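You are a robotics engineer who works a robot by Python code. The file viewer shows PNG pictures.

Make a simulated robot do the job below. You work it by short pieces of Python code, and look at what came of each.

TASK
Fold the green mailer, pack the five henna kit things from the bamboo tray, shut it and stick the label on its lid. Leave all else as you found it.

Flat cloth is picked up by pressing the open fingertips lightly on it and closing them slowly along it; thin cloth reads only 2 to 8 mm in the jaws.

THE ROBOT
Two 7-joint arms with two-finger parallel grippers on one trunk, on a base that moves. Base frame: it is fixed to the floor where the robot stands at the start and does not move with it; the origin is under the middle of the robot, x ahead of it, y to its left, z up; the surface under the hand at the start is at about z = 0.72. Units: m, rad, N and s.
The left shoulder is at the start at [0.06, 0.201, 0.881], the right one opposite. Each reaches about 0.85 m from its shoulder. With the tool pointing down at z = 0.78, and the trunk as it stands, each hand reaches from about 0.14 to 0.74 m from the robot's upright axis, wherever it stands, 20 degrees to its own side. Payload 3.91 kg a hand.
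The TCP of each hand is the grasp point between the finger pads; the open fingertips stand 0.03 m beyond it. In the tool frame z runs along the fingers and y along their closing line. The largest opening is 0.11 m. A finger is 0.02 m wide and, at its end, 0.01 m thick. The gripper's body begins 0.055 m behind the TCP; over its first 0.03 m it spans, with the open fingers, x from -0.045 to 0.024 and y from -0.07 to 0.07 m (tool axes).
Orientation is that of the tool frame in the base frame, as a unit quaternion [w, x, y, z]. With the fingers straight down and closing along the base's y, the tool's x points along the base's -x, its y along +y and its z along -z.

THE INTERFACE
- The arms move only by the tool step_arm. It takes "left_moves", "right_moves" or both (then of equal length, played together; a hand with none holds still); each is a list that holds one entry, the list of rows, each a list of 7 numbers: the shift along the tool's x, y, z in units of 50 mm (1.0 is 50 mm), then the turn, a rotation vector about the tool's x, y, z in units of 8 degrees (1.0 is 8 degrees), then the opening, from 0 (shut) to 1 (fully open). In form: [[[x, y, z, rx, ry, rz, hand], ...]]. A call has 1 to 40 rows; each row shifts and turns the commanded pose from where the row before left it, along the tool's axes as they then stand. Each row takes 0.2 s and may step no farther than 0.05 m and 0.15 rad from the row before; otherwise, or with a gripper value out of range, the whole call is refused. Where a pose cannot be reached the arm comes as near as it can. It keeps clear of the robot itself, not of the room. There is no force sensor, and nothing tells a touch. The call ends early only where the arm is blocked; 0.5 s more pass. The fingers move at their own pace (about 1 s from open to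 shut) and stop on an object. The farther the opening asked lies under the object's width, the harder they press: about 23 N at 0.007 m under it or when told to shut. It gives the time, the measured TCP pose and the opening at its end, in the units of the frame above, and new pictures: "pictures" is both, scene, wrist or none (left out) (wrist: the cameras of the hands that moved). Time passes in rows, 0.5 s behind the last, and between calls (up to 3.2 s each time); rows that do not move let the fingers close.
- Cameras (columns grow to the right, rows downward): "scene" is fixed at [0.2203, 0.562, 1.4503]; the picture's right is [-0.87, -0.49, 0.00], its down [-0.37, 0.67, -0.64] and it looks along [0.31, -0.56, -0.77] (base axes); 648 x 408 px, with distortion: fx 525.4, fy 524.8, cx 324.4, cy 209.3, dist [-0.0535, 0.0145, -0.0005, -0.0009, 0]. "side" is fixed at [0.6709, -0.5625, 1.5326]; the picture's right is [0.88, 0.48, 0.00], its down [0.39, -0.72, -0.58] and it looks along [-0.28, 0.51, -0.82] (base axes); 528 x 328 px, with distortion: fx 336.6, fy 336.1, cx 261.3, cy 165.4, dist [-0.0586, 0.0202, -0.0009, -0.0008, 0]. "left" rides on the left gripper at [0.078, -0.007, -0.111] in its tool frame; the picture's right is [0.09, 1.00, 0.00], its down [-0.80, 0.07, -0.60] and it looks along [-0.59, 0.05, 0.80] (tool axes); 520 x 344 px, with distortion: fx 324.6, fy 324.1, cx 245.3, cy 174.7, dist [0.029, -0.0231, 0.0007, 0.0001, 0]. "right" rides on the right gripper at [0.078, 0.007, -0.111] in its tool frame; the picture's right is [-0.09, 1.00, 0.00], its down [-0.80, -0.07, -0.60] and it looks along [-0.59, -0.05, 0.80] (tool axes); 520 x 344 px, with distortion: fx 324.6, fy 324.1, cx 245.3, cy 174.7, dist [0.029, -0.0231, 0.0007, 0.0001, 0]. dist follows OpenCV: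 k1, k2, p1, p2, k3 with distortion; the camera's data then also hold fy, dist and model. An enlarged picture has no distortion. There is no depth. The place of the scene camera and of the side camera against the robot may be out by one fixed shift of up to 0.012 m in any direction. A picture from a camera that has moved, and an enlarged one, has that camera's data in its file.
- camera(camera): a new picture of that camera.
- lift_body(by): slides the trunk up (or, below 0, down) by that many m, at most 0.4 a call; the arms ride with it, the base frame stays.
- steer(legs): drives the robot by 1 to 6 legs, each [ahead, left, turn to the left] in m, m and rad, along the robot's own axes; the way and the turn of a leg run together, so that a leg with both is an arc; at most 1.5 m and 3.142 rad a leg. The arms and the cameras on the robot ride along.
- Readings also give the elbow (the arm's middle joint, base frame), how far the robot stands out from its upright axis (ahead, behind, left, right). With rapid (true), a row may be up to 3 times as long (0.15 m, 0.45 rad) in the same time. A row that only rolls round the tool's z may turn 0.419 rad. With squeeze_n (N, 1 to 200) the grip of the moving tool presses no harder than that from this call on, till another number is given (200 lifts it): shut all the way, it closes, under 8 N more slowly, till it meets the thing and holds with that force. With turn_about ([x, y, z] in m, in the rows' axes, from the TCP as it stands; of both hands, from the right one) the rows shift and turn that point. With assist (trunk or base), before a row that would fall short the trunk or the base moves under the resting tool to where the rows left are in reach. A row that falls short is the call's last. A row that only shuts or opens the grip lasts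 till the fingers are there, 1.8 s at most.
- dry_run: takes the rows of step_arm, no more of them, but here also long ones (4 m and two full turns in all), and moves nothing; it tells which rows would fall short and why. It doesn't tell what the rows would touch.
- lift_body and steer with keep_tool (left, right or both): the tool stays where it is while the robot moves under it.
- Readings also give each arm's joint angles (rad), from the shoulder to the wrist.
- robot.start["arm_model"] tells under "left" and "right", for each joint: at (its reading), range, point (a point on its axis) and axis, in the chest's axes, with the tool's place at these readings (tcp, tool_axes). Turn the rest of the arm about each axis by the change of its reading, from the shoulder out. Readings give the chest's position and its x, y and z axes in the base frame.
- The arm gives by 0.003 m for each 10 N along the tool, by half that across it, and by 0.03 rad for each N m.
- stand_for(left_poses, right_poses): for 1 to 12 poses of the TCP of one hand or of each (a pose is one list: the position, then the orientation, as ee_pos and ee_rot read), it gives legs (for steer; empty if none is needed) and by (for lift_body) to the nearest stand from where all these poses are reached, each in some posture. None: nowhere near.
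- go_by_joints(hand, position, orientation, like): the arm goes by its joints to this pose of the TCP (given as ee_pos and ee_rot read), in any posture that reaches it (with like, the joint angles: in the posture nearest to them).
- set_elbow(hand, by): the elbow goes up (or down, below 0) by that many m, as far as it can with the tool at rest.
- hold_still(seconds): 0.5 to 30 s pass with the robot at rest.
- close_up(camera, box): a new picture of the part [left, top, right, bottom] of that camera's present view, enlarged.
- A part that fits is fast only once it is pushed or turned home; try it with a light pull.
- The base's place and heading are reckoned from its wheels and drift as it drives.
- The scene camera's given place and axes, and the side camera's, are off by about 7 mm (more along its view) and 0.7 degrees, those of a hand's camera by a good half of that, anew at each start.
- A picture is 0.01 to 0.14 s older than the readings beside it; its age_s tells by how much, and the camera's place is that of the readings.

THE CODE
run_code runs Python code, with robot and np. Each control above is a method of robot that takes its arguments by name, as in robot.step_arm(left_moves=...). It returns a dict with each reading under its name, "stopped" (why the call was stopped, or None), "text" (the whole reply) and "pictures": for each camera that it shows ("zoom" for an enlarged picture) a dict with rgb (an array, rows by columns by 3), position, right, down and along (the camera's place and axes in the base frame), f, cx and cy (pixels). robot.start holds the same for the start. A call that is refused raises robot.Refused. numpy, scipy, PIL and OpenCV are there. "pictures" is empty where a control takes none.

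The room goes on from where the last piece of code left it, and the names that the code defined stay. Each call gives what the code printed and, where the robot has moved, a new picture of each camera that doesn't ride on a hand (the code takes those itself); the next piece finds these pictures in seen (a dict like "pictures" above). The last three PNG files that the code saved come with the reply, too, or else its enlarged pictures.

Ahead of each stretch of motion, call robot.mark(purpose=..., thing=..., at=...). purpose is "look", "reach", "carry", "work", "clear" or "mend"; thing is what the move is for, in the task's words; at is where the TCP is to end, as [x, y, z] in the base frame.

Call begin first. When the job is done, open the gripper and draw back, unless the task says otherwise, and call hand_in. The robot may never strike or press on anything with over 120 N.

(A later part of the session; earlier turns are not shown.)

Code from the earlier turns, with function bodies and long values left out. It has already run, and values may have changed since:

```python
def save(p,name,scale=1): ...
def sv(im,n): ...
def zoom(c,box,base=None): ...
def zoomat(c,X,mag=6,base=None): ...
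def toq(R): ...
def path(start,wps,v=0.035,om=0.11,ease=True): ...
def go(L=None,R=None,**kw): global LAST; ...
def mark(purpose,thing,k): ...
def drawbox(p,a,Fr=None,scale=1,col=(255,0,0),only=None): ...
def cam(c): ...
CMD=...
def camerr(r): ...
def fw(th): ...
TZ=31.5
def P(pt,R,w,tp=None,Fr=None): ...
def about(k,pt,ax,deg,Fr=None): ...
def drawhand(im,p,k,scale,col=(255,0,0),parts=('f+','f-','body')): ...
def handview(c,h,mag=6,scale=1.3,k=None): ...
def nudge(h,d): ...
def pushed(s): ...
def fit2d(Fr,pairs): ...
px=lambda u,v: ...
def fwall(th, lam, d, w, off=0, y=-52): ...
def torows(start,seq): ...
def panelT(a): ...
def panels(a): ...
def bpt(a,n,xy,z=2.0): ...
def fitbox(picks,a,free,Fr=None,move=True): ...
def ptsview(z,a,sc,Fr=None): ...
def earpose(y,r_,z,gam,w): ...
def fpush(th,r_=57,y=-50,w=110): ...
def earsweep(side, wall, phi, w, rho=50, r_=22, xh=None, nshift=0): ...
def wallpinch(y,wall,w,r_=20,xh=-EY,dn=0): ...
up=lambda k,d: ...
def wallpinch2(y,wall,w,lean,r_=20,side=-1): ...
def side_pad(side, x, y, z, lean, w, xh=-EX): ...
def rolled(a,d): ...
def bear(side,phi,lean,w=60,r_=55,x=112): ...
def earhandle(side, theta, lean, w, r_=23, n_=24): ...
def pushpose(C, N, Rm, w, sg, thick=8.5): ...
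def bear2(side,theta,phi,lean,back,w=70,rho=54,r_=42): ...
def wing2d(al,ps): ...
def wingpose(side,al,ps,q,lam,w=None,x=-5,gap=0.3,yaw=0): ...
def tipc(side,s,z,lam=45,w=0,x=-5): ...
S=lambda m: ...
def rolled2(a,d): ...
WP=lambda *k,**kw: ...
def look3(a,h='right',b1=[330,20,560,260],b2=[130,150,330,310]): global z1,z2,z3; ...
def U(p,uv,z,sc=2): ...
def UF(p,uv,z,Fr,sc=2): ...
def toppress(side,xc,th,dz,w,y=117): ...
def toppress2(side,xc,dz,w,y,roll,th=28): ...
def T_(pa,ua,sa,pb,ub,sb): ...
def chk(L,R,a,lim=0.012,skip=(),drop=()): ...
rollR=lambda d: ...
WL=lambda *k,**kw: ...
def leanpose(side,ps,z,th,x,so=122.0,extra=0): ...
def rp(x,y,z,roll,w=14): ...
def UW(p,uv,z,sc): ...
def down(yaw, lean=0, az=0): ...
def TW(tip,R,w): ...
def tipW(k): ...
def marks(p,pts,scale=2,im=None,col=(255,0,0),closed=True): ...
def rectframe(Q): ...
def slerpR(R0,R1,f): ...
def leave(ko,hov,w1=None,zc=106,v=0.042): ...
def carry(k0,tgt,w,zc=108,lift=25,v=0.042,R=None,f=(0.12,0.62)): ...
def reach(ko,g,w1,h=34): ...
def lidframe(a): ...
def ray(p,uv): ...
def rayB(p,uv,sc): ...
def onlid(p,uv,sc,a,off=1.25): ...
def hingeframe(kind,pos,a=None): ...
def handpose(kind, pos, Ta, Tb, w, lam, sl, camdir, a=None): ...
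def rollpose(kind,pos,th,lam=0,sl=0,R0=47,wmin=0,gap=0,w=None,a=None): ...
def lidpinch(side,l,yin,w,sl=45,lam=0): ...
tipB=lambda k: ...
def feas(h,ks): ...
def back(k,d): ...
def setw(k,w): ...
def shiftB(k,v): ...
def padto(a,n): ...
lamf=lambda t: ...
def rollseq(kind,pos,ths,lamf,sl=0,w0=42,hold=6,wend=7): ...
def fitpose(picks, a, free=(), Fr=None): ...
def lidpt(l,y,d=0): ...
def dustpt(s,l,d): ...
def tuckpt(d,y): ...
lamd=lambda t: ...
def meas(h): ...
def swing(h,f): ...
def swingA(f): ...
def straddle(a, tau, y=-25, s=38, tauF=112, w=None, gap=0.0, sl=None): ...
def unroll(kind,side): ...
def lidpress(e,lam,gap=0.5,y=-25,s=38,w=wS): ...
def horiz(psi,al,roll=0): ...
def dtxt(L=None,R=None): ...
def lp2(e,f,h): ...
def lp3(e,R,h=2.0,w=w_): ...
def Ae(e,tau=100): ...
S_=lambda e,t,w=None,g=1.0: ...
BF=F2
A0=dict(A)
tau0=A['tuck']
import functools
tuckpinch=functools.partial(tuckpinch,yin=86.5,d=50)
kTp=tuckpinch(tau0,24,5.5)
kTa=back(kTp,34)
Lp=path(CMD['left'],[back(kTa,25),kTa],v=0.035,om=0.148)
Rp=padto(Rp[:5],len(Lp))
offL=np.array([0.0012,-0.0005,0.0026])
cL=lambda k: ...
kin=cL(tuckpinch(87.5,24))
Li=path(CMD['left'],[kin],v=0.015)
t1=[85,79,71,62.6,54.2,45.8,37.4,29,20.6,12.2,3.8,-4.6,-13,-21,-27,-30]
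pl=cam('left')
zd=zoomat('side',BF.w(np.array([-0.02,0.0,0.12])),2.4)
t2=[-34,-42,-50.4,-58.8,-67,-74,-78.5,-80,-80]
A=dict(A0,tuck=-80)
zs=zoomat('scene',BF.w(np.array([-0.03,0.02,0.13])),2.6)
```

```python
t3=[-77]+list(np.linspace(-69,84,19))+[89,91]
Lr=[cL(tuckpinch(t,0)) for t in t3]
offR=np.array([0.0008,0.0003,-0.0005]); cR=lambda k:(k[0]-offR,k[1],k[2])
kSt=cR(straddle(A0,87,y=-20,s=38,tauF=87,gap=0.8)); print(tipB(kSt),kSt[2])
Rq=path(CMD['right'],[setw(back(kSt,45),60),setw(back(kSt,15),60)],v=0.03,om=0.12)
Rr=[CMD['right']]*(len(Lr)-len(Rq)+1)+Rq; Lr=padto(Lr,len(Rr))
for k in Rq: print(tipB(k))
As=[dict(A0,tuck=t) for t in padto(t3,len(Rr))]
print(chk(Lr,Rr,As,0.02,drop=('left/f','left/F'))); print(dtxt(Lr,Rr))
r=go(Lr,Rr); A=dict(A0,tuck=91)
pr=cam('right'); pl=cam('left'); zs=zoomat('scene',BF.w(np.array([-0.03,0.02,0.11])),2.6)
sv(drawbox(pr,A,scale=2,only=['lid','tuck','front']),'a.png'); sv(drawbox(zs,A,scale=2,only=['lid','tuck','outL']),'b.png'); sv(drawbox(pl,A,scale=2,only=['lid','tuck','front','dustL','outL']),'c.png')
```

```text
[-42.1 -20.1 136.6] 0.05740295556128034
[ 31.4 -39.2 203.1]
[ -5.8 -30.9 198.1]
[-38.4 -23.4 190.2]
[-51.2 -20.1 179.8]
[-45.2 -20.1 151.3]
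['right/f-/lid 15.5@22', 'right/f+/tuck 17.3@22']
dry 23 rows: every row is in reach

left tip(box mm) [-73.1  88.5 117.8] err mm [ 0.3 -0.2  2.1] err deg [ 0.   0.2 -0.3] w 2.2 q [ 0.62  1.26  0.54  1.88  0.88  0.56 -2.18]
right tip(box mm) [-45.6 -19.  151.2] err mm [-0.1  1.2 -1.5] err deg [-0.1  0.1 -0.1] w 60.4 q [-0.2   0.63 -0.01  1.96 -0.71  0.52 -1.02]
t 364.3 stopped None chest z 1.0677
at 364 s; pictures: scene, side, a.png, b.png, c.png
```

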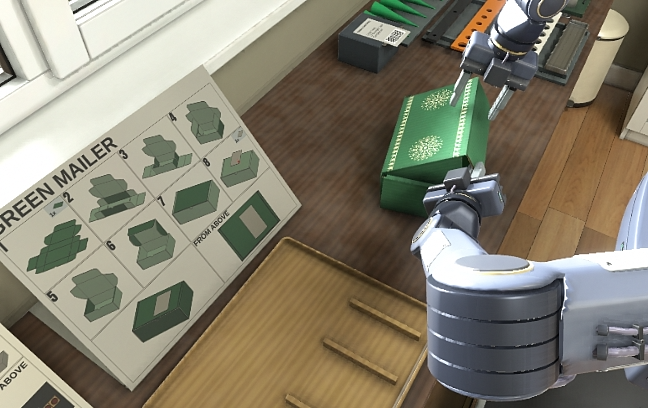

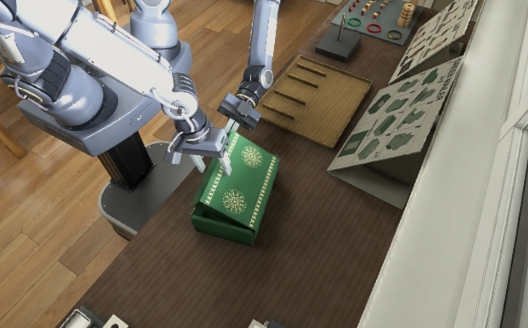

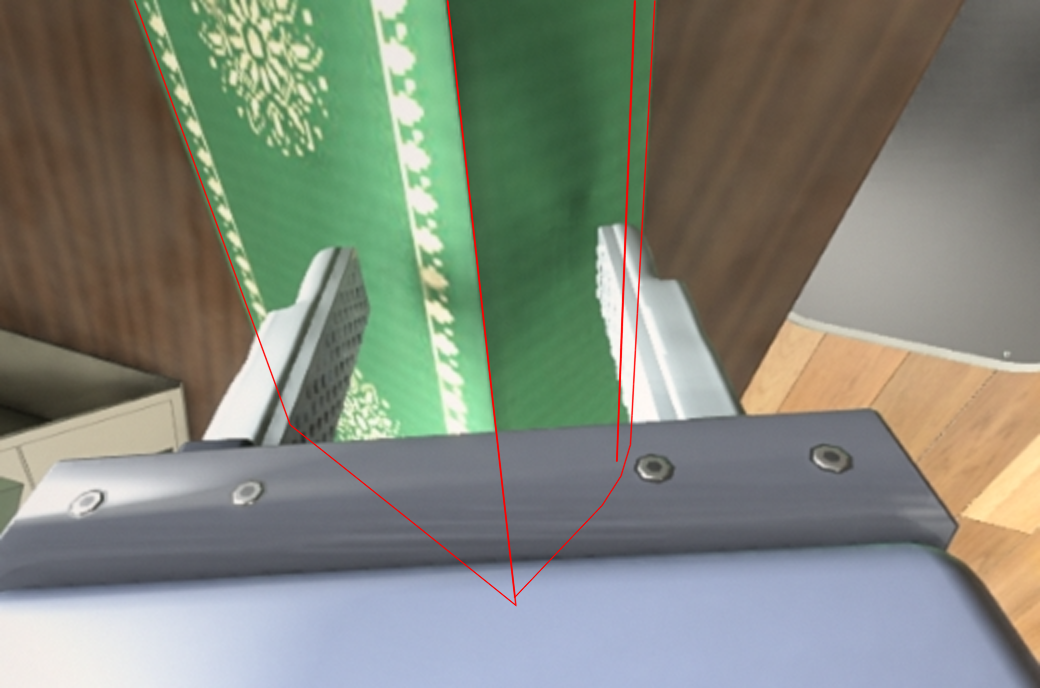

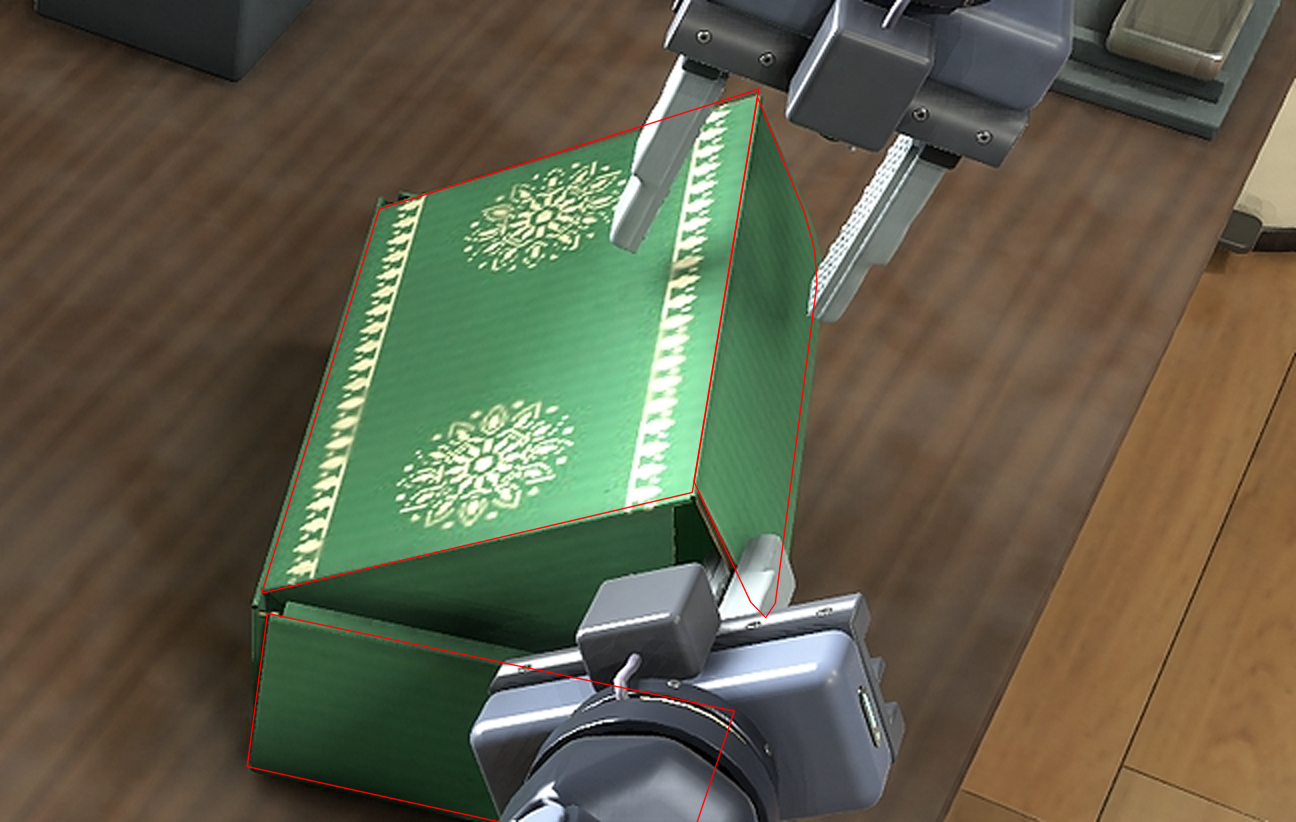

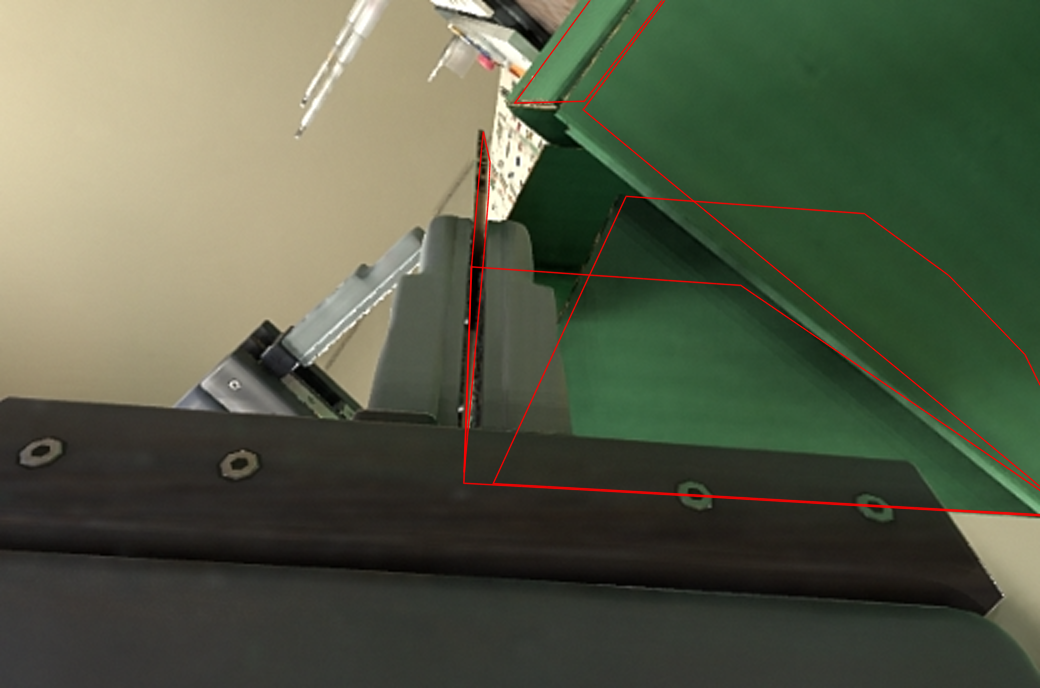

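```python
kSt=setw(up(kSt,0.8),56.8)
r=go(None,[back(kSt,6),kSt])
r=go([setw(CMD['left'],13)],None)
pr=cam('right'); zl_=zoom('left',[150,20,350,220]); zs=zoomat('scene',BF.w(np.array([-0.03,0.02,0.11])),2.6)
sv(drawbox(pr,A,scale=2,only=['lid','tuck','front']),'a.png'); sv(drawbox(zs,A,scale=2,only=['lid','tuck','outL']),'b.png'); sv(drawbox(zl_,A,scale=2,only=['tuck']),'c.png')
```

```text
left tip(box mm) [-73.2  88.5 117.7] err mm [ 0.2 -0.2  2.1] err deg [ 0.   0.3 -0.2] w 2.2 q [ 0.62  1.26  0.54  1.88  0.88  0.56 -2.18]
right tip(box mm) [-42.  -19.1 138.3] err mm [ 0.5  1.1 -0.5] err deg [-0.1  0.1 -0.1] w 56.4 q [-0.19  0.67 -0.03  1.94 -0.72  0.49 -1.01]
t 365.4 stopped None chest z 1.0677
left tip(box mm) [-73.6  88.2 118.2] err mm [-0.2 -0.4  2.4] err deg [-0.4 -0.3 -0.4] w 13.6 q [ 0.62  1.26  0.55  1.88  0.88  0.56 -2.19]
right tip(box mm) [-42.1 -19.1 138.3] err mm [ 0.4  1.1 -0.5] err deg [-0.1  0.1 -0.1] w 56.4 q [-0.19  0.67 -0.03  1.94 -0.72  0.49 -1.01]
t 366.9 stopped None chest z 1.0677
at 367 s; pictures: scene, side, a.png, b.png, c.png
```

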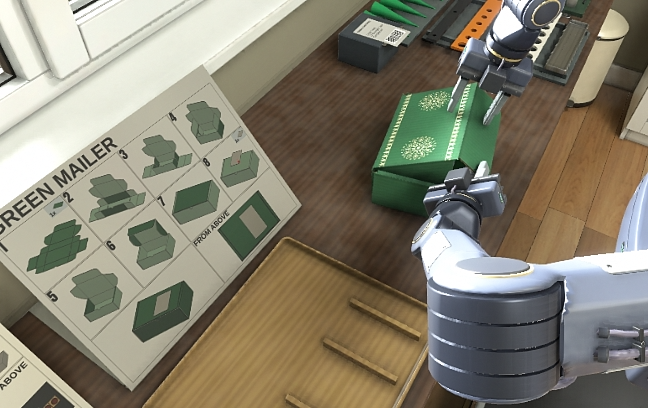

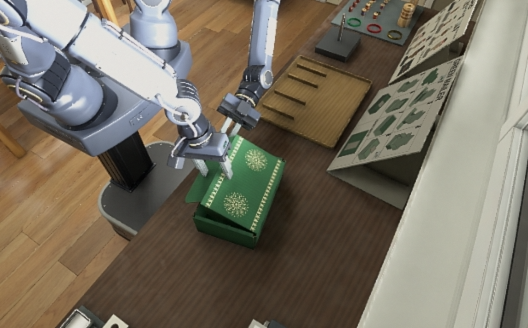

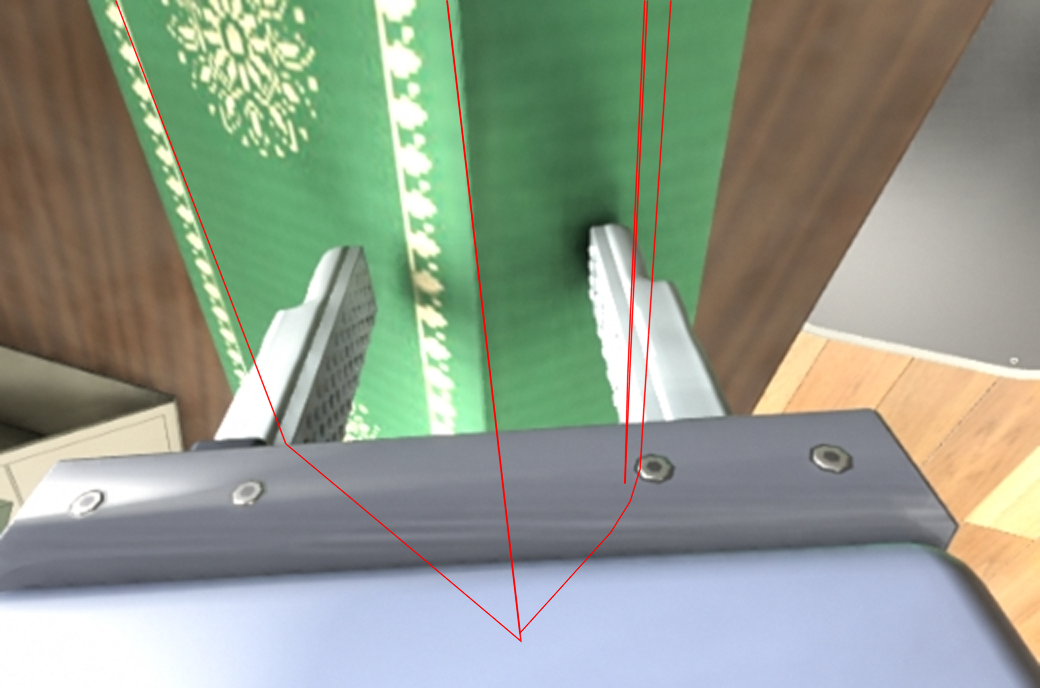

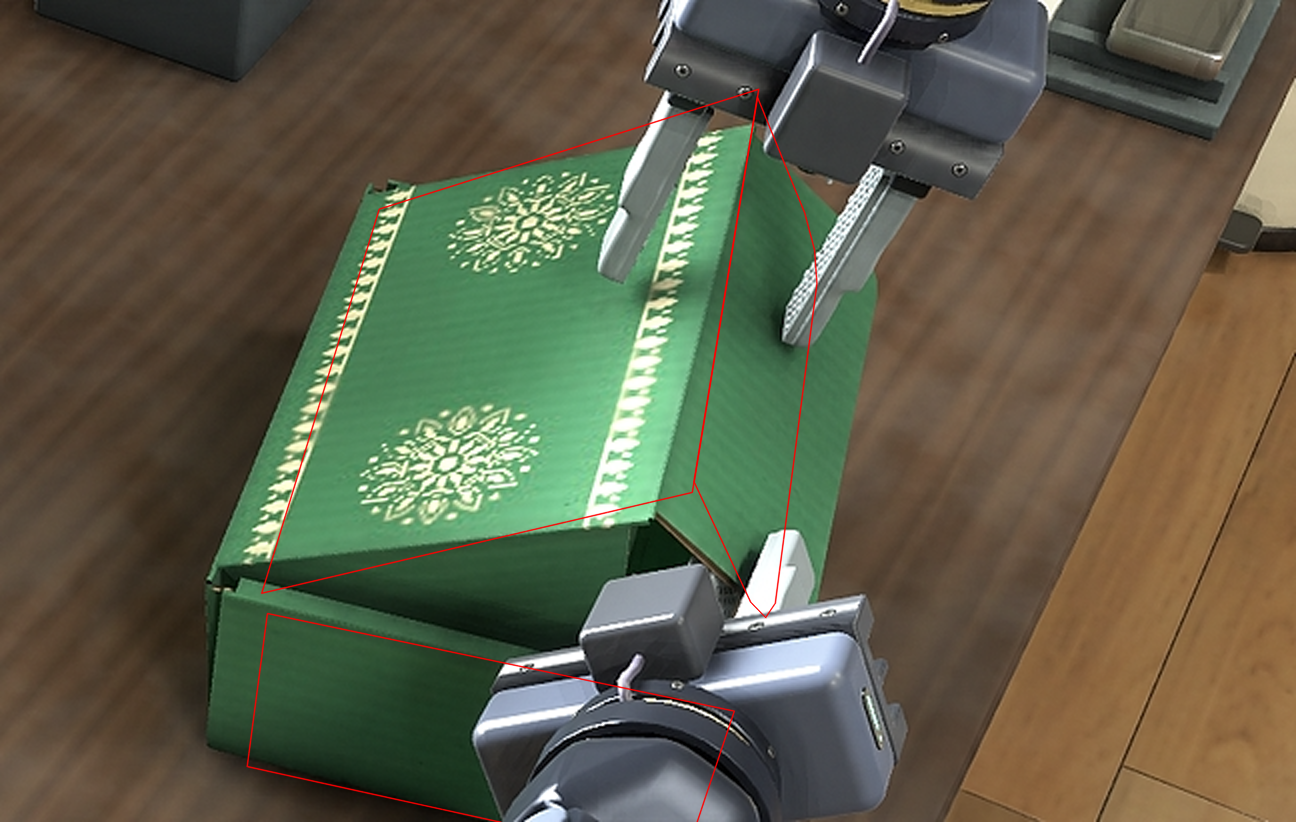

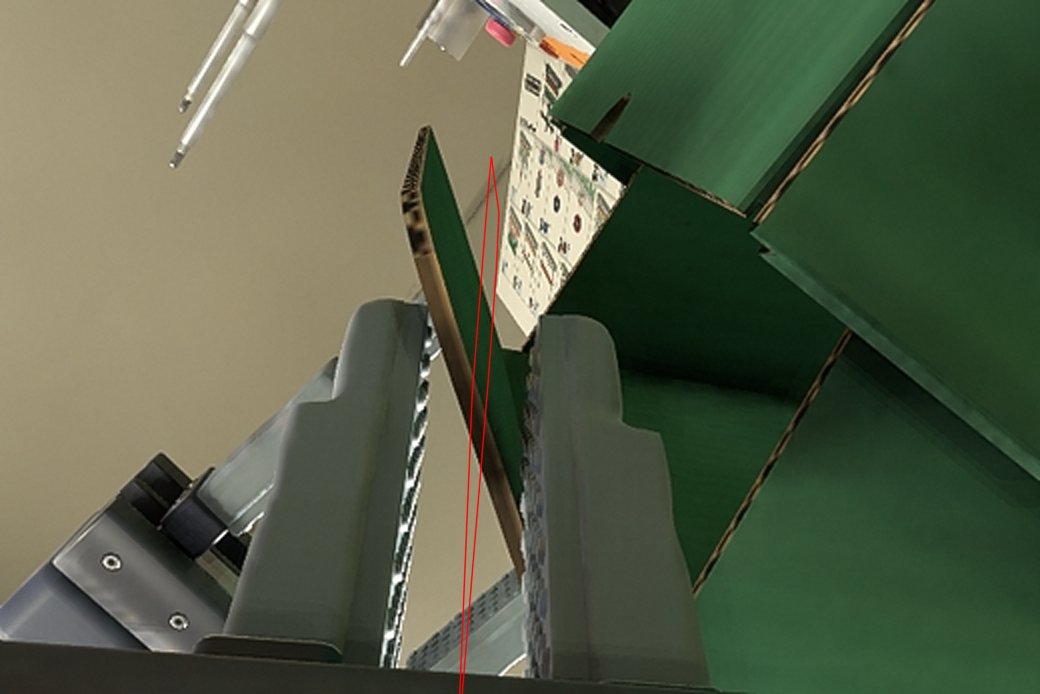

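```python
zd=zoomat('side',BF.w(np.array([-0.01,0.0,0.09])),2.8); zs=zoomat('scene',BF.w(np.array([-0.01,0.01,0.10])),2.8); pl=cam('left')
save(zd,'a.png',2); save(zs,'b.png',2); save(pl,'c.png',2)
```

```text
at 367 s; pictures: a.png, b.png, c.png
```

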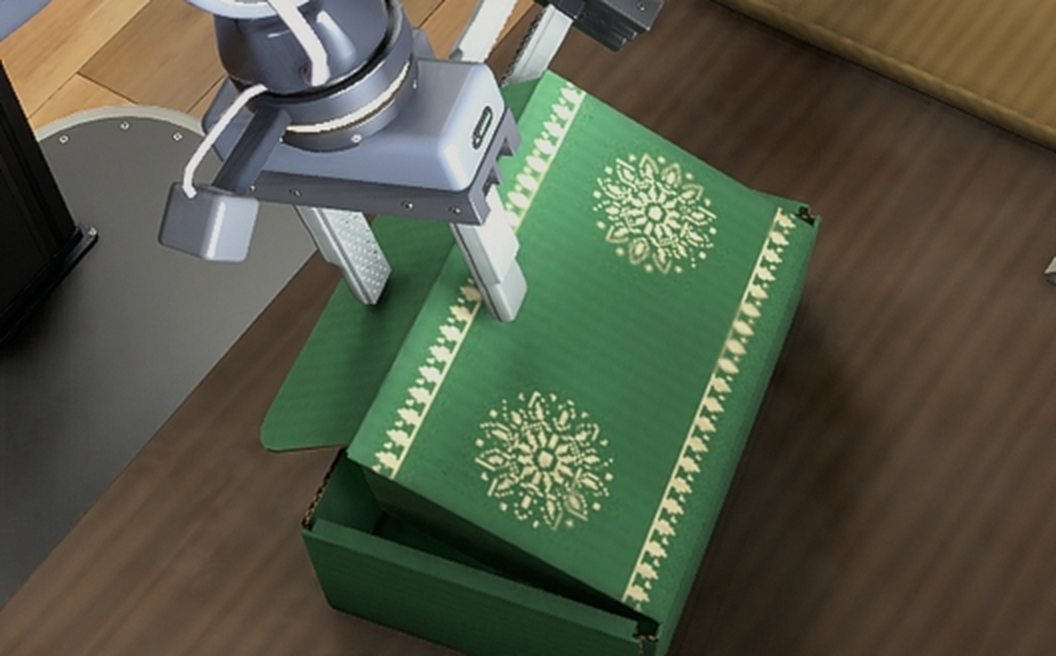

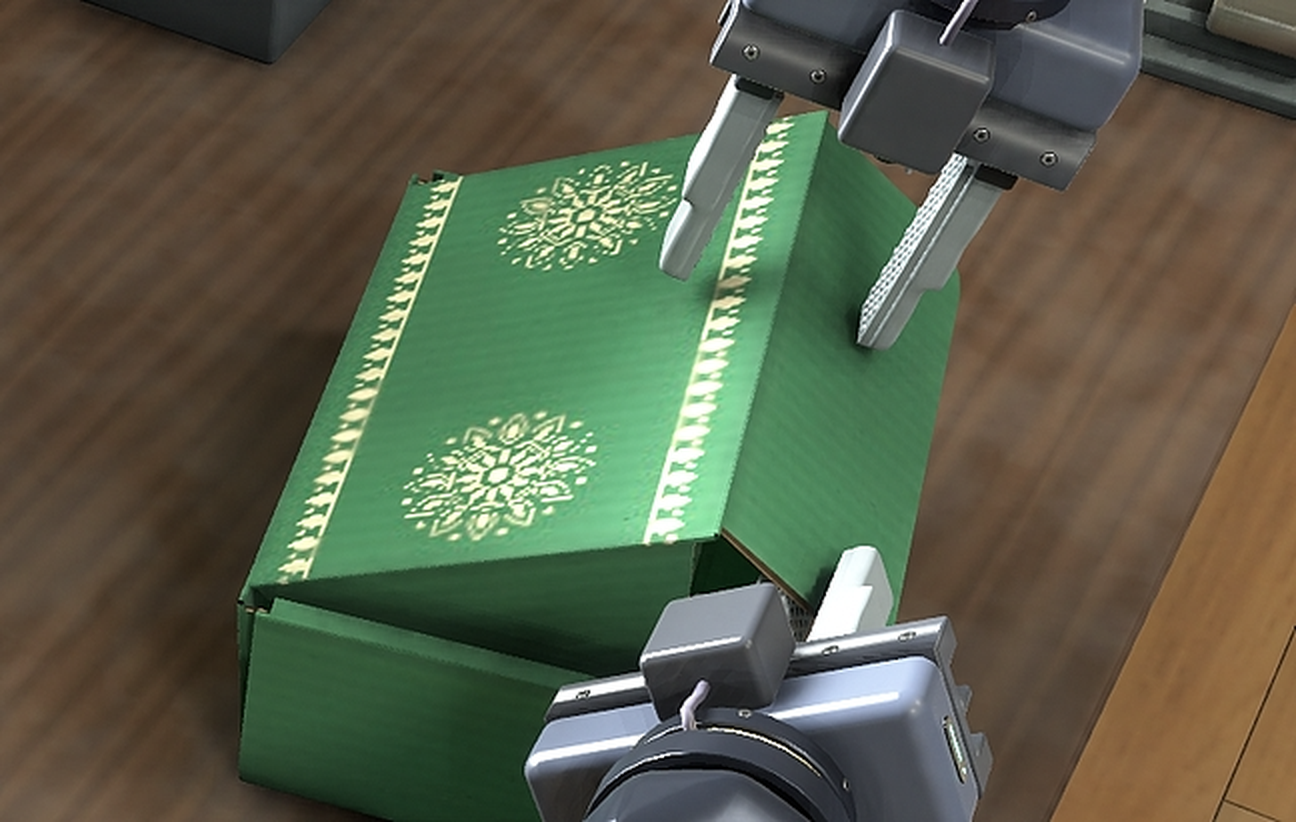

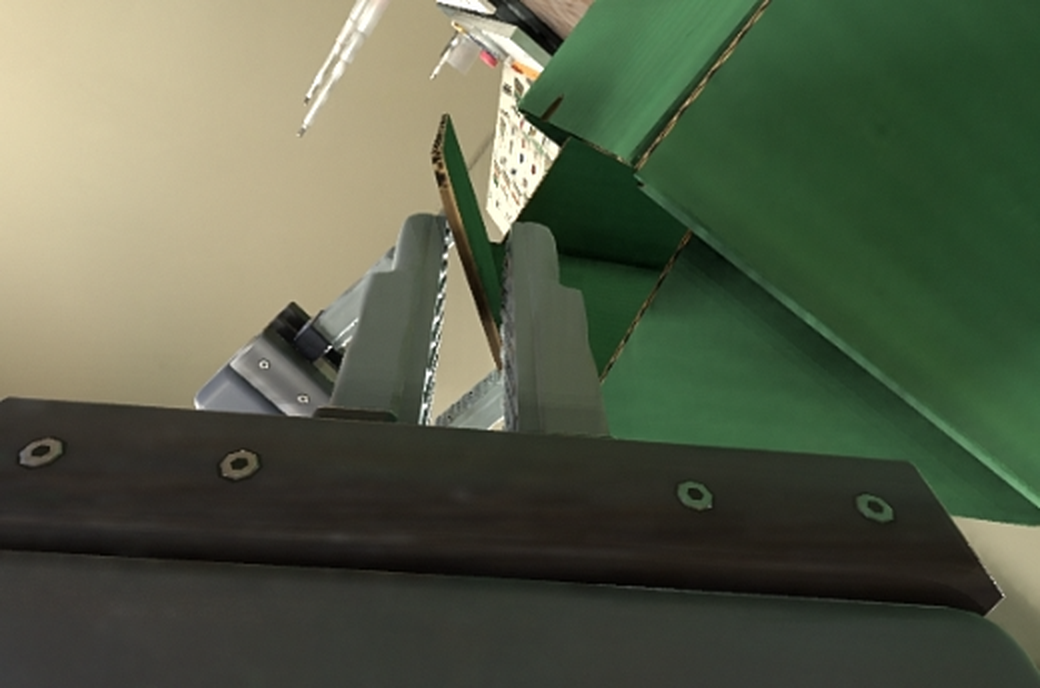

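```python
picks=[(zd,2,lidpt(152.5,110.5,-0.5),(548,70)),(zd,2,lidpt(152.5,-110.5,-0.5),(346,456)),(zd,2,(-78.7,-121.5,79.5),(302,528)),(zd,2,(-78,-121.2,1),(330,604)),(zd,2,lidpt(1,-110.5,-0.5),(660,624)),(zd,2,tuckpt(66,-99),(264,446)),
       (zs,2,lidpt(152.5,110.5,-0.5),(719,534)),(zs,2,lidpt(152.5,-110.5,-0.5),(826,111)),(zs,2,(78,121.2,1),(240,778)),(zs,2,lidpt(1,110.5,-0.5),(252,587)),
       (pl,2,tuckpt(72,-86),(446,115))]
F2,A3=fitpose(picks,dict(A0,tuck=62,lid=68),free=('back','lid','tuck'))
print(F2.o,np.degrees(F2.a),A3['back'],A3['lid'],A3['tuck'],'e',180-A3['back']-A3['lid'],np.round(tuckpt(72,0)(A3),1))
def fingers(h,a,F):
    m=meas(h); H,u,n=lidframe(a); t=np.radians(a['tuck']); C=H+152*u; dt=np.cos(t)*u+np.sin(t)*n; nt=np.sin(t)*u-np.cos(t)*n
    for sy in (-1,1):
        for sx in (-1,1):
            X=F.l(m[0]+m[1]@np.array([sx*0.009,sy*m[2]/2,TZ/1000]))*1000
            print(h,sy,sx,np.round(X,1),'lid l,above',np.round([(X-H)@u,-(X-H)@n],1),'tuck d,out',np.round([(X-C)@dt,(X-C)@nt],1))
fingers('right',A3,F2); fingers('left',A3,F2)
sv(drawbox(zs,A3,F2,scale=2,only=['lid','tuck','outL','dustL','back']),'b.png')
sv(drawbox(pl,A3,F2,scale=2,only=['lid','tuck','front','dustL','outL']),'c.png')
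```

```text
[ 9.53 -1.35 -2.86 -2.57  2.36  1.46] [-2.4 -4.2  0.4 -2.2 -0.7  3.   0.7  2.8  2.6 -1.  -1.5 -2.7 -1.9  0.9  0.8 -3.9  1.7 -0.2 -3.  -1.1  0.7 -6.3]
[ 0.3972 -0.1834  0.718 ] 9.670494247074526 83.76213236681681 70.36258728883878 63.46197961505563 e 25.875280344344404 [-108.3    0.   101.2]
right -1 -1 [-22.8  -7.9 142.5] lid l,above [125.2  10.1] tuck d,out [-21.  -19.5]
right -1 1 [-21.9 -25.8 142.5] lid l,above [124.4  10.5] tuck d,out [-21.7 -20. ]
right 1 -1 [-78.  -10.6 131.2] lid l,above [169.9 -24.2] tuck d,out [29.7  5.2]
right 1 1 [-77.1 -28.6 131.2] lid l,above [169.1 -23.8] tuck d,out [28.9  4.7]
left -1 -1 [-88.5  83.5 128.8] lid l,above [178.4 -30.9] tuck d,out [39.4  9.8]
left -1 1 [-97.6  87.9 114. ] lid l,above [180.1 -48.3] tuck d,out [55.7  3.6]
left 1 -1 [-76.9  83.9 121.8] lid l,above [164.8 -32.2] tuck d,out [34.5 -2.9]
left 1 1 [-86.   88.4 106.9] lid l,above [166.6 -49.5] tuck d,out [50.8 -9.1]
at 367 s; pictures: b.png, c.png
```

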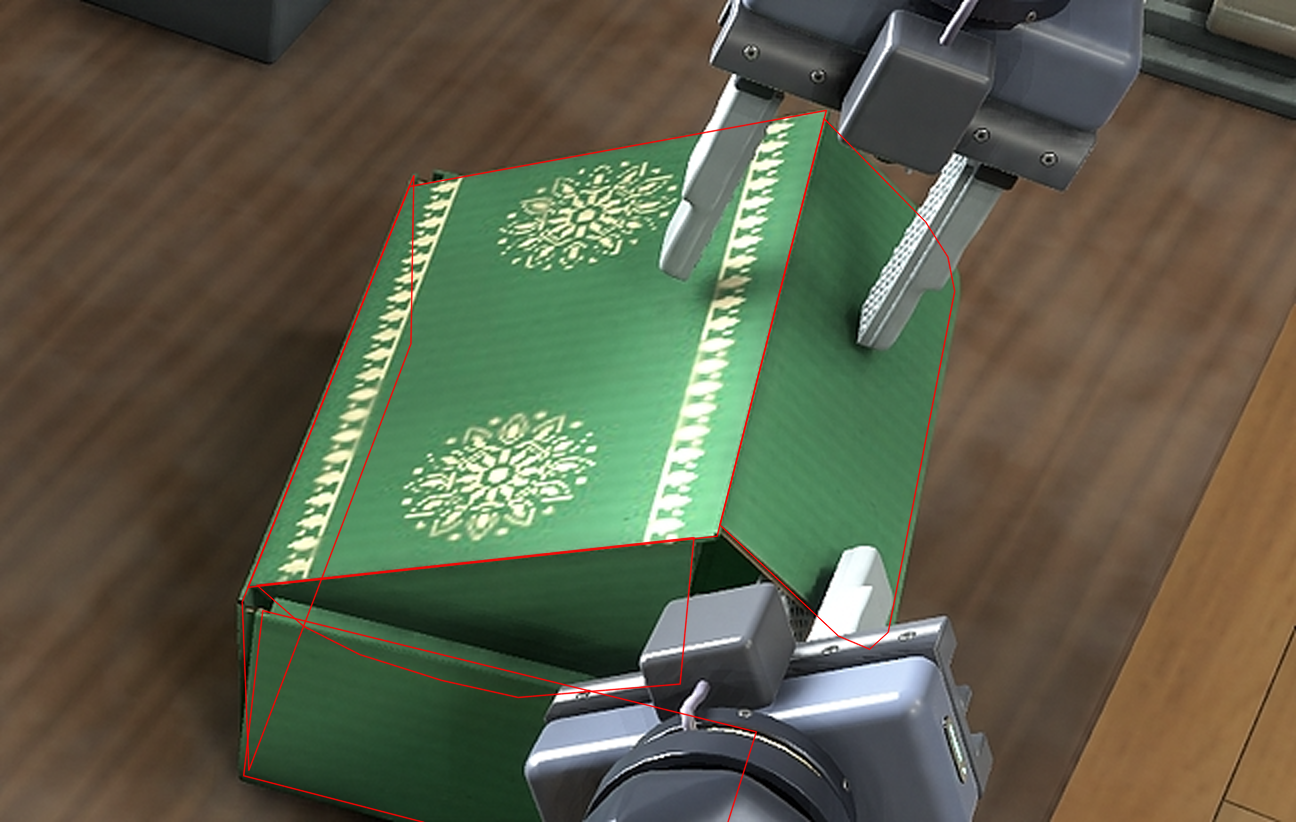

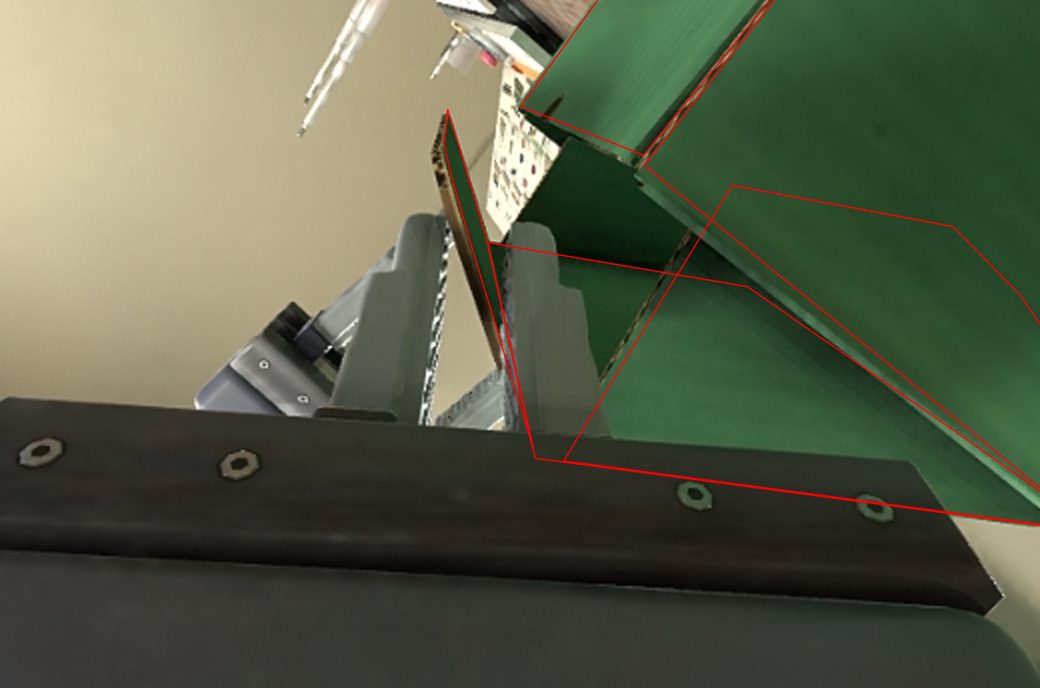

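```python
BF_old=BF
r=go([setw(CMD['left'],0)]*2,None)
zd=zoomat('side',BF.w(np.array([-0.01,0.0,0.09])),2.8); zs=zoomat('scene',BF.w(np.array([-0.01,0.01,0.10])),2.8); pl=cam('left'); pr=cam('right')
A=dict(A0,tuck=91)
sv(drawbox(zd,A,scale=2,only=['lid','tuck','outR','back']),'a.png'); sv(drawbox(zs,A,scale=2,only=['lid','tuck','outL','back']),'b.png'); sv(drawbox(pl,A,scale=2,only=['lid','tuck','front','dustL','outL']),'c.png')
```

```text
left tip(box mm) [-73.   88.2 117.9] err mm [ 0.4 -0.5  2.1] err deg [-0.3  0.1 -0.1] w 5.4 q [ 0.62  1.26  0.55  1.88  0.88  0.56 -2.18]
right tip(box mm) [-42.  -19.1 138.3] err mm [ 0.5  1.1 -0.5] err deg [-0.1  0.1 -0.1] w 56.4 q [-0.19  0.67 -0.03  1.94 -0.72  0.49 -1.01]
t 372.3 stopped None chest z 1.0677
at 372 s; pictures: scene, side, a.png, b.png, c.png
```

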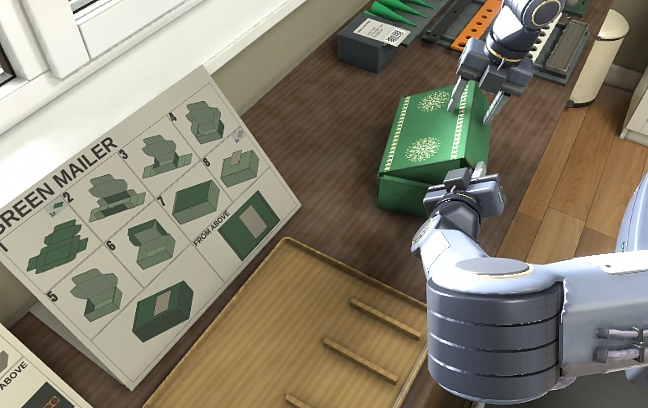

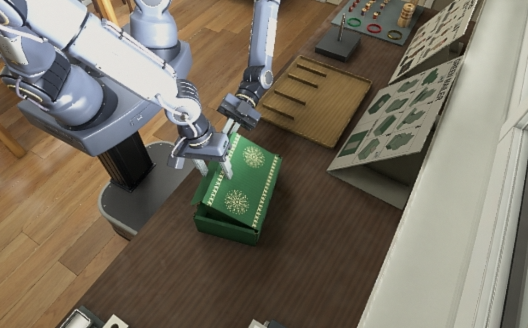

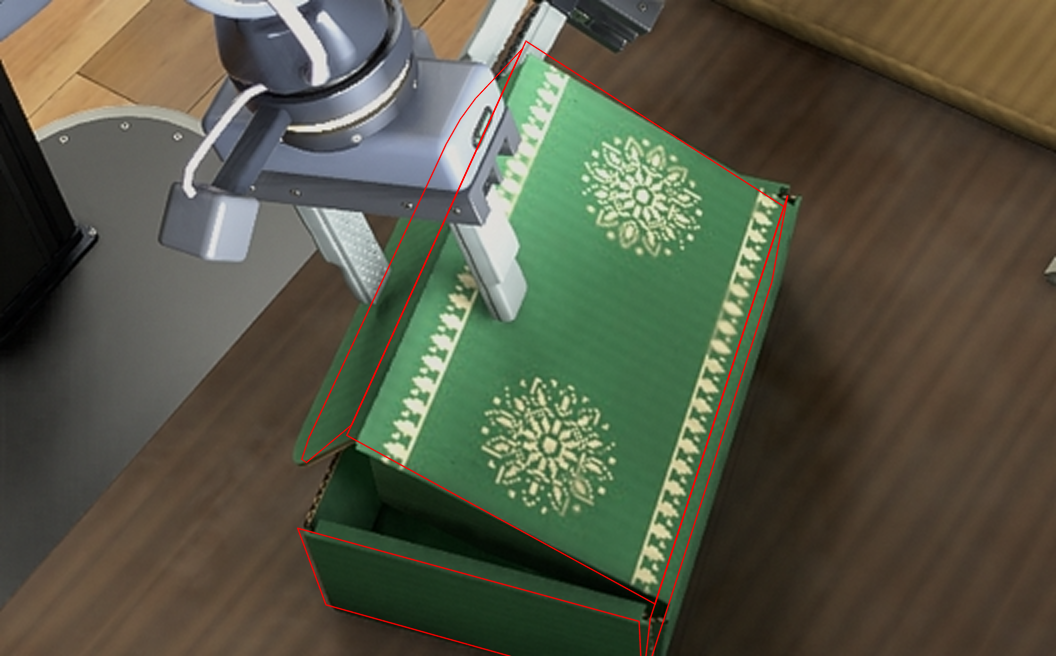

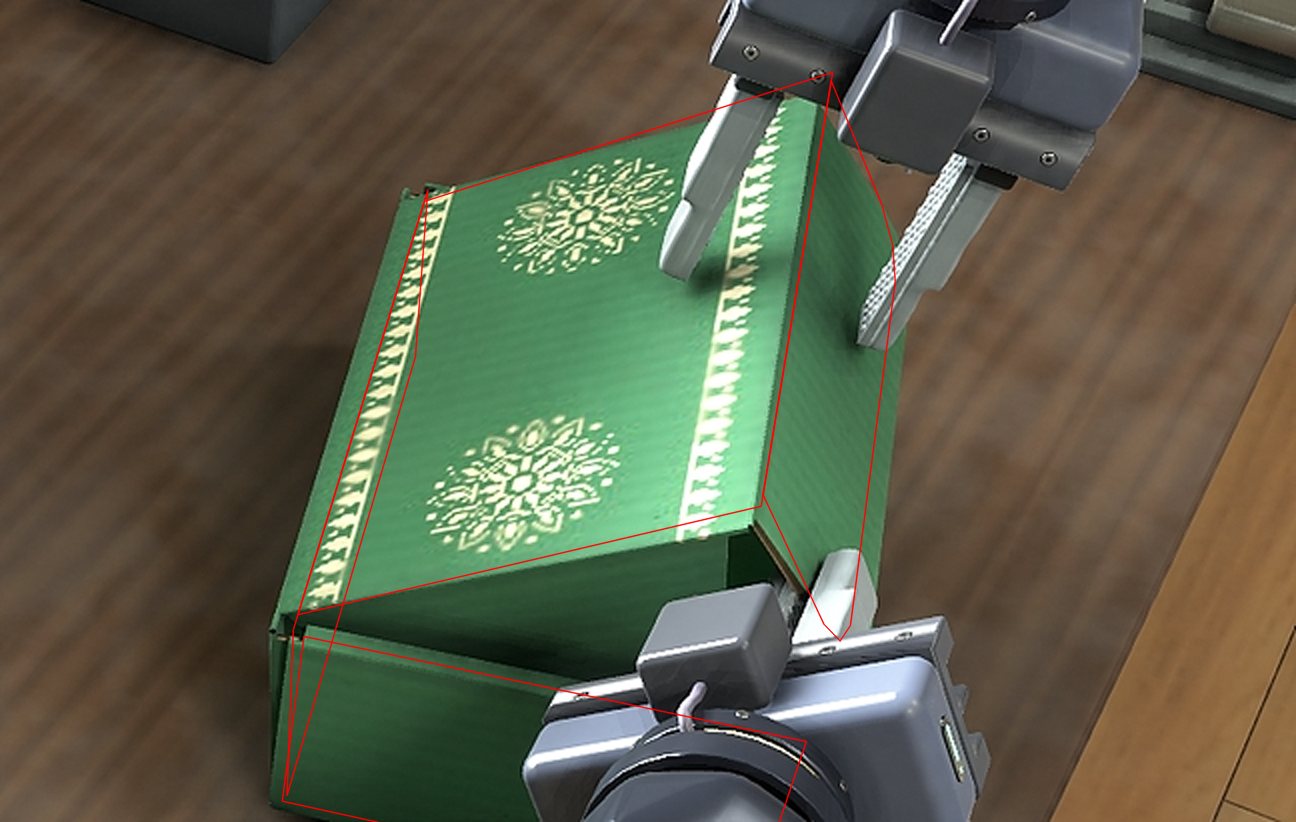

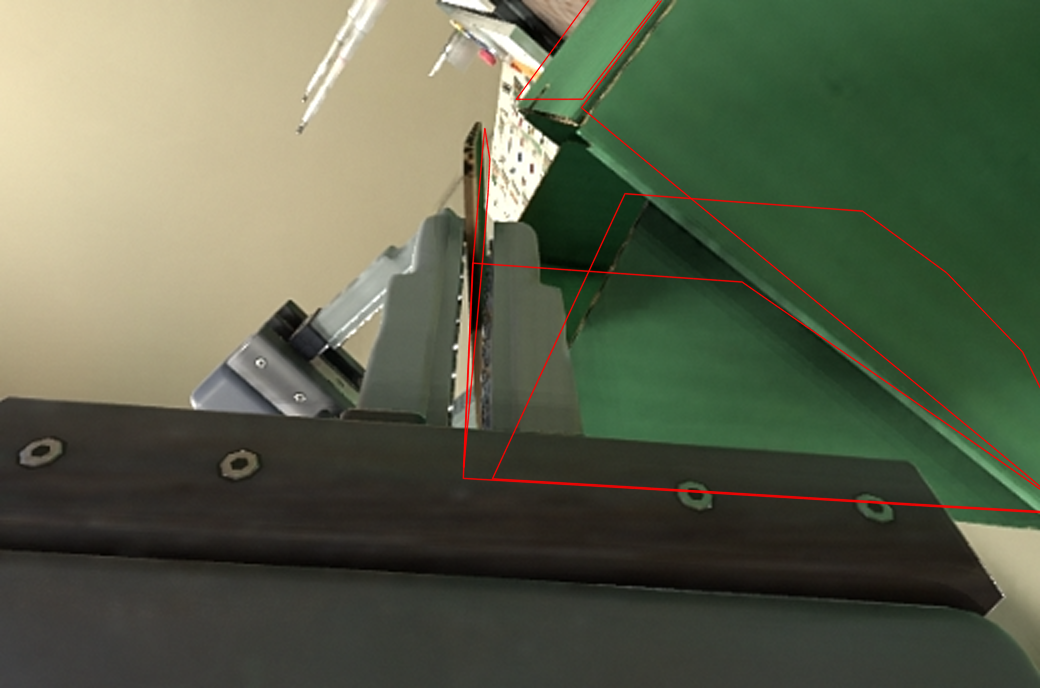

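```python
picks=[(zd,2,lidpt(152.5,110.5,-0.5),(529,55)),(zd,2,lidpt(152.5,-110.5,-0.5),(355,446)),(zd,2,(-78.7,-121.5,79.5),(303,533)),(zd,2,(-78,-121.2,1),(330,607)),(zd,2,lidpt(1,-110.5,-0.5),(668,610)),(zd,2,tuckpt(66,-99),(297,461)),
       (zs,2,lidpt(152.5,110.5,-0.5),(752,524)),(zs,2,(78,121.2,1),(272,805)),(zs,2,lidpt(1,110.5,-0.5),(281,614)),(pl,2,tuckpt(72,-86),(478,122))]
F2,A3=fitpose(picks,dict(A0,tuck=82,lid=66,back=84),free=('back','lid','tuck'))
print(F2.o,np.degrees(F2.a),A3['back'],A3['lid'],A3['tuck'],'e',180-A3['back']-A3['lid'],np.round(tuckpt(72,0)(A3),1))
fingers('right',A3,F2); fingers('left',A3,F2)
sv(drawbox(pr,A3,F2,scale=2,only=['lid','tuck']),'a.png')
sv(drawbox(pl,A3,F2,scale=2,only=['lid','tuck','front','dustL','outL']),'c.png')
```

```text
[ 2.92  0.87  0.45 -0.33  1.05 -0.98] [-0.1 -5.2 -0.2 -0.1 -0.7  0.7  1.6  2.2  1.8 -4.2 -2.6 -0.4 -1.6 -1.8  1.8 -1.2 -0.7 -2.   2.2 -4.3]
[ 0.3906 -0.1811  0.718 ] 12.973151571296901 83.66829885670909 67.04521727581768 81.02148525436115 e 29.286483867473237 [-91.6   0.   96.6]
right -1 -1 [-17.1 -10.2 142.5] lid l,above [120.8   5.3] tuck d,out [-10.1 -30. ]
right -1 1 [-17.3 -28.2 142.5] lid l,above [120.9   5.3] tuck d,out [-10.  -29.9]
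right 1 -1 [-72.4  -9.8 131.2] lid l,above [163.4 -31.6] tuck d,out [33.   6.4]
right 1 1 [-72.6 -27.8 131.2] lid l,above [163.6 -31.6] tuck d,out [33.1  6.5]
left -1 -1 [-73.3  84.7 126.4] lid l,above [161.9 -36.2] tuck d,out [37.3  4.1]
left -1 1 [-82.3  89.6 111.6] lid l,above [162.5 -53.5] tuck d,out [54.5  2. ]
left 1 -1 [-68.7  84.6 123.6] lid l,above [156.5 -36.4] tuck d,out [36.7 -1.2]
left 1 1 [-77.7  89.6 108.8] lid l,above [157.1 -53.7] tuck d,out [53.9 -3.3]
at 372 s; pictures: a.png, c.png
```

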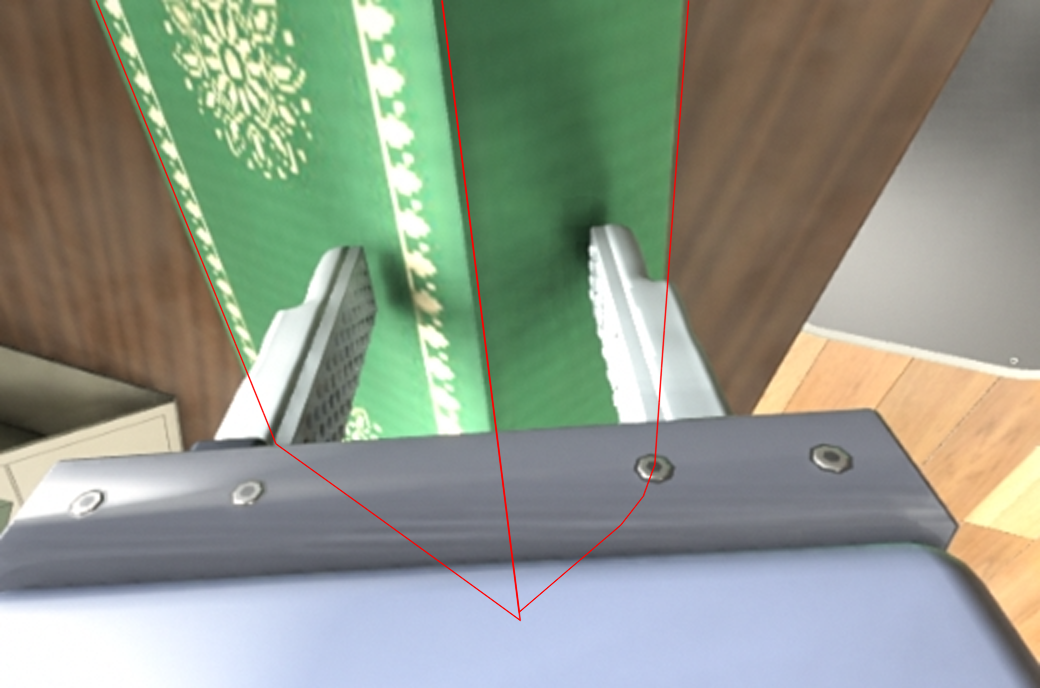

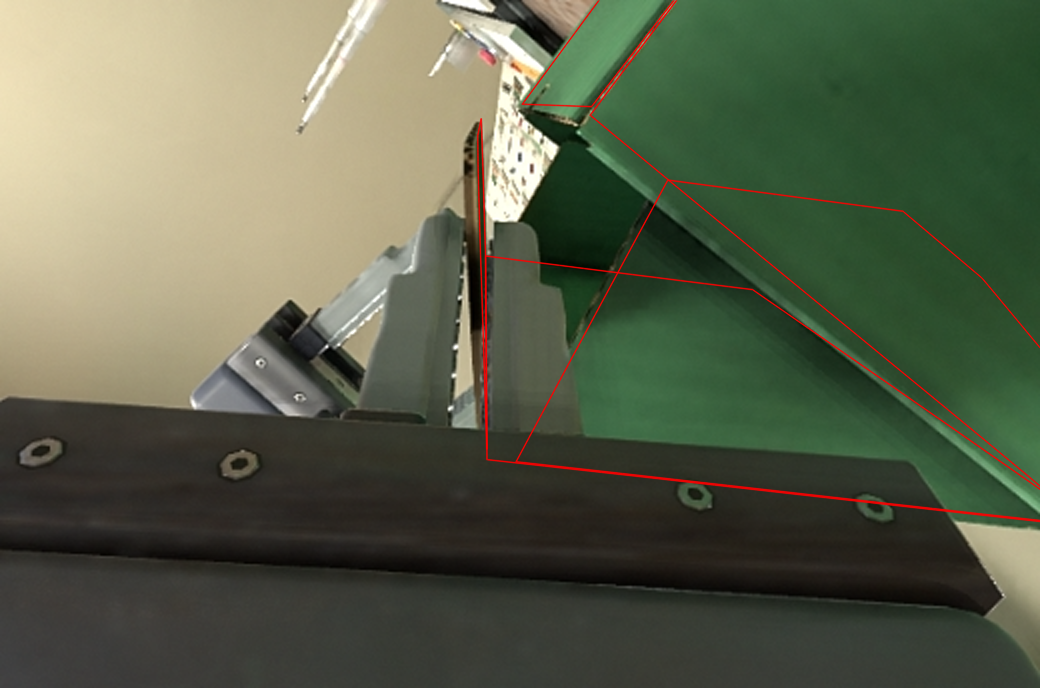

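```python
BF=F2; A=A3; A0=dict(A)
def Ae(e,tau,b=None):
    b=A0['back'] if b is None else b; return dict(A0,back=b,lid=180-b-e,tuck=tau)
e3=180-A['back']-A['lid']
def corner(a): H,u,n=lidframe(a); return H+152*u
C0=corner(A); C1=corner(Ae(33,96)); kl=CMD['left']
# world turn of the flap = d(tau) - d(e)
Lm=[shiftB(about(kl,C0,(0,-1,0),9.5*f),(C1-C0)*f) for f in (0.25,0.65,0.92,1.0)]
print([tipB(k) for k in Lm])
kS2=cR(straddle(Ae(33,96),96,y=-20,s=38,tauF=96,gap=0.0)); print(tipB(kS2),kS2[2])
Rm=padto(path(CMD['right'],[setw(back(kS2,3),56.8)],v=0.003),4)[:4]; Rm[-1]=setw(back(kS2,3),56.8); print([tipB(k) for k in Rm])
r=go(Lm,Rm); A=Ae(33,96)
zs=zoomat('scene',BF.w(np.array([-0.01,0.01,0.10])),2.8); pl=cam('left'); pr=cam('right'); zd=zoomat('side',BF.w(np.array([-0.01,0.0,0.09])),2.8)
sv(drawbox(pr,A,scale=2,only=['lid','tuck','front']),'a.png'); sv(drawbox(zd,A,scale=2,only=['lid','tuck','outR','back']),'b.png'); sv(drawbox(pl,A,scale=2,only=['lid','tuck','front','dustL','outL']),'c.png')
fingers('right',A,BF); fingers('left',A,BF)
```

```text
[array([-72.9,  87.6, 116.2]), array([-68.3,  87.6, 117.9]), array([-65. ,  87.6, 119.1]), array([-64.1,  87.6, 119.4])]
[-35.6 -20.1 135.6] 0.0527117881469667
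[array([-42.7, -20. , 137.7]), array([-38.8, -20.1, 138.2]), array([-36.4, -20.1, 138.5]), array([-36.4, -20.1, 138.5])]
left tip(box mm) [-64.3  88.9 122.6] err mm [-0.4 -0.1  2.7] err deg [-0.2  0.1  0.1] w 1.7 q [ 0.65  1.26  0.59  1.89  0.88  0.49 -2.33]
right tip(box mm) [-35.9 -20.  138.8] err mm [ 1.   0.1 -1.1] err deg [ 0.1  0.3 -0.2] w 56.4 q [-0.22  0.67 -0.06  1.96 -0.77  0.41 -0.97]
t 373.9 stopped None chest z 1.0707
right -1 -1 [ -8.2 -11.1 144.5] lid l,above [114.5   4. ] tuck d,out [ -0.1 -37.7]
right -1 1 [ -8.3 -29.1 144.5] lid l,above [114.5   4. ] tuck d,out [ -0.  -37.7]
right 1 -1 [-62.8 -10.8 130.2] lid l,above [152.4 -37.7] tuck d,out [37.4  4.4]
right 1 1 [-62.8 -28.8 130.1] lid l,above [152.5 -37.8] tuck d,out [37.5  4.4]
left -1 -1 [-62.   85.  130.6] lid l,above [152.  -36.9] tuck d,out [36.7  3.8]
left -1 1 [-68.4  89.9 114.5] lid l,above [148.6 -53.9] tuck d,out [54.   2.3]
left 1 -1 [-60.4  85.  129.9] lid l,above [150.3 -36.6] tuck d,out [36.6  2.1]
left 1 1 [-66.9  89.9 113.9] lid l,above [147.  -53.6] tuck d,out [53.8  0.6]
at 374 s; pictures: scene, side, a.png, b.png, c.png
```

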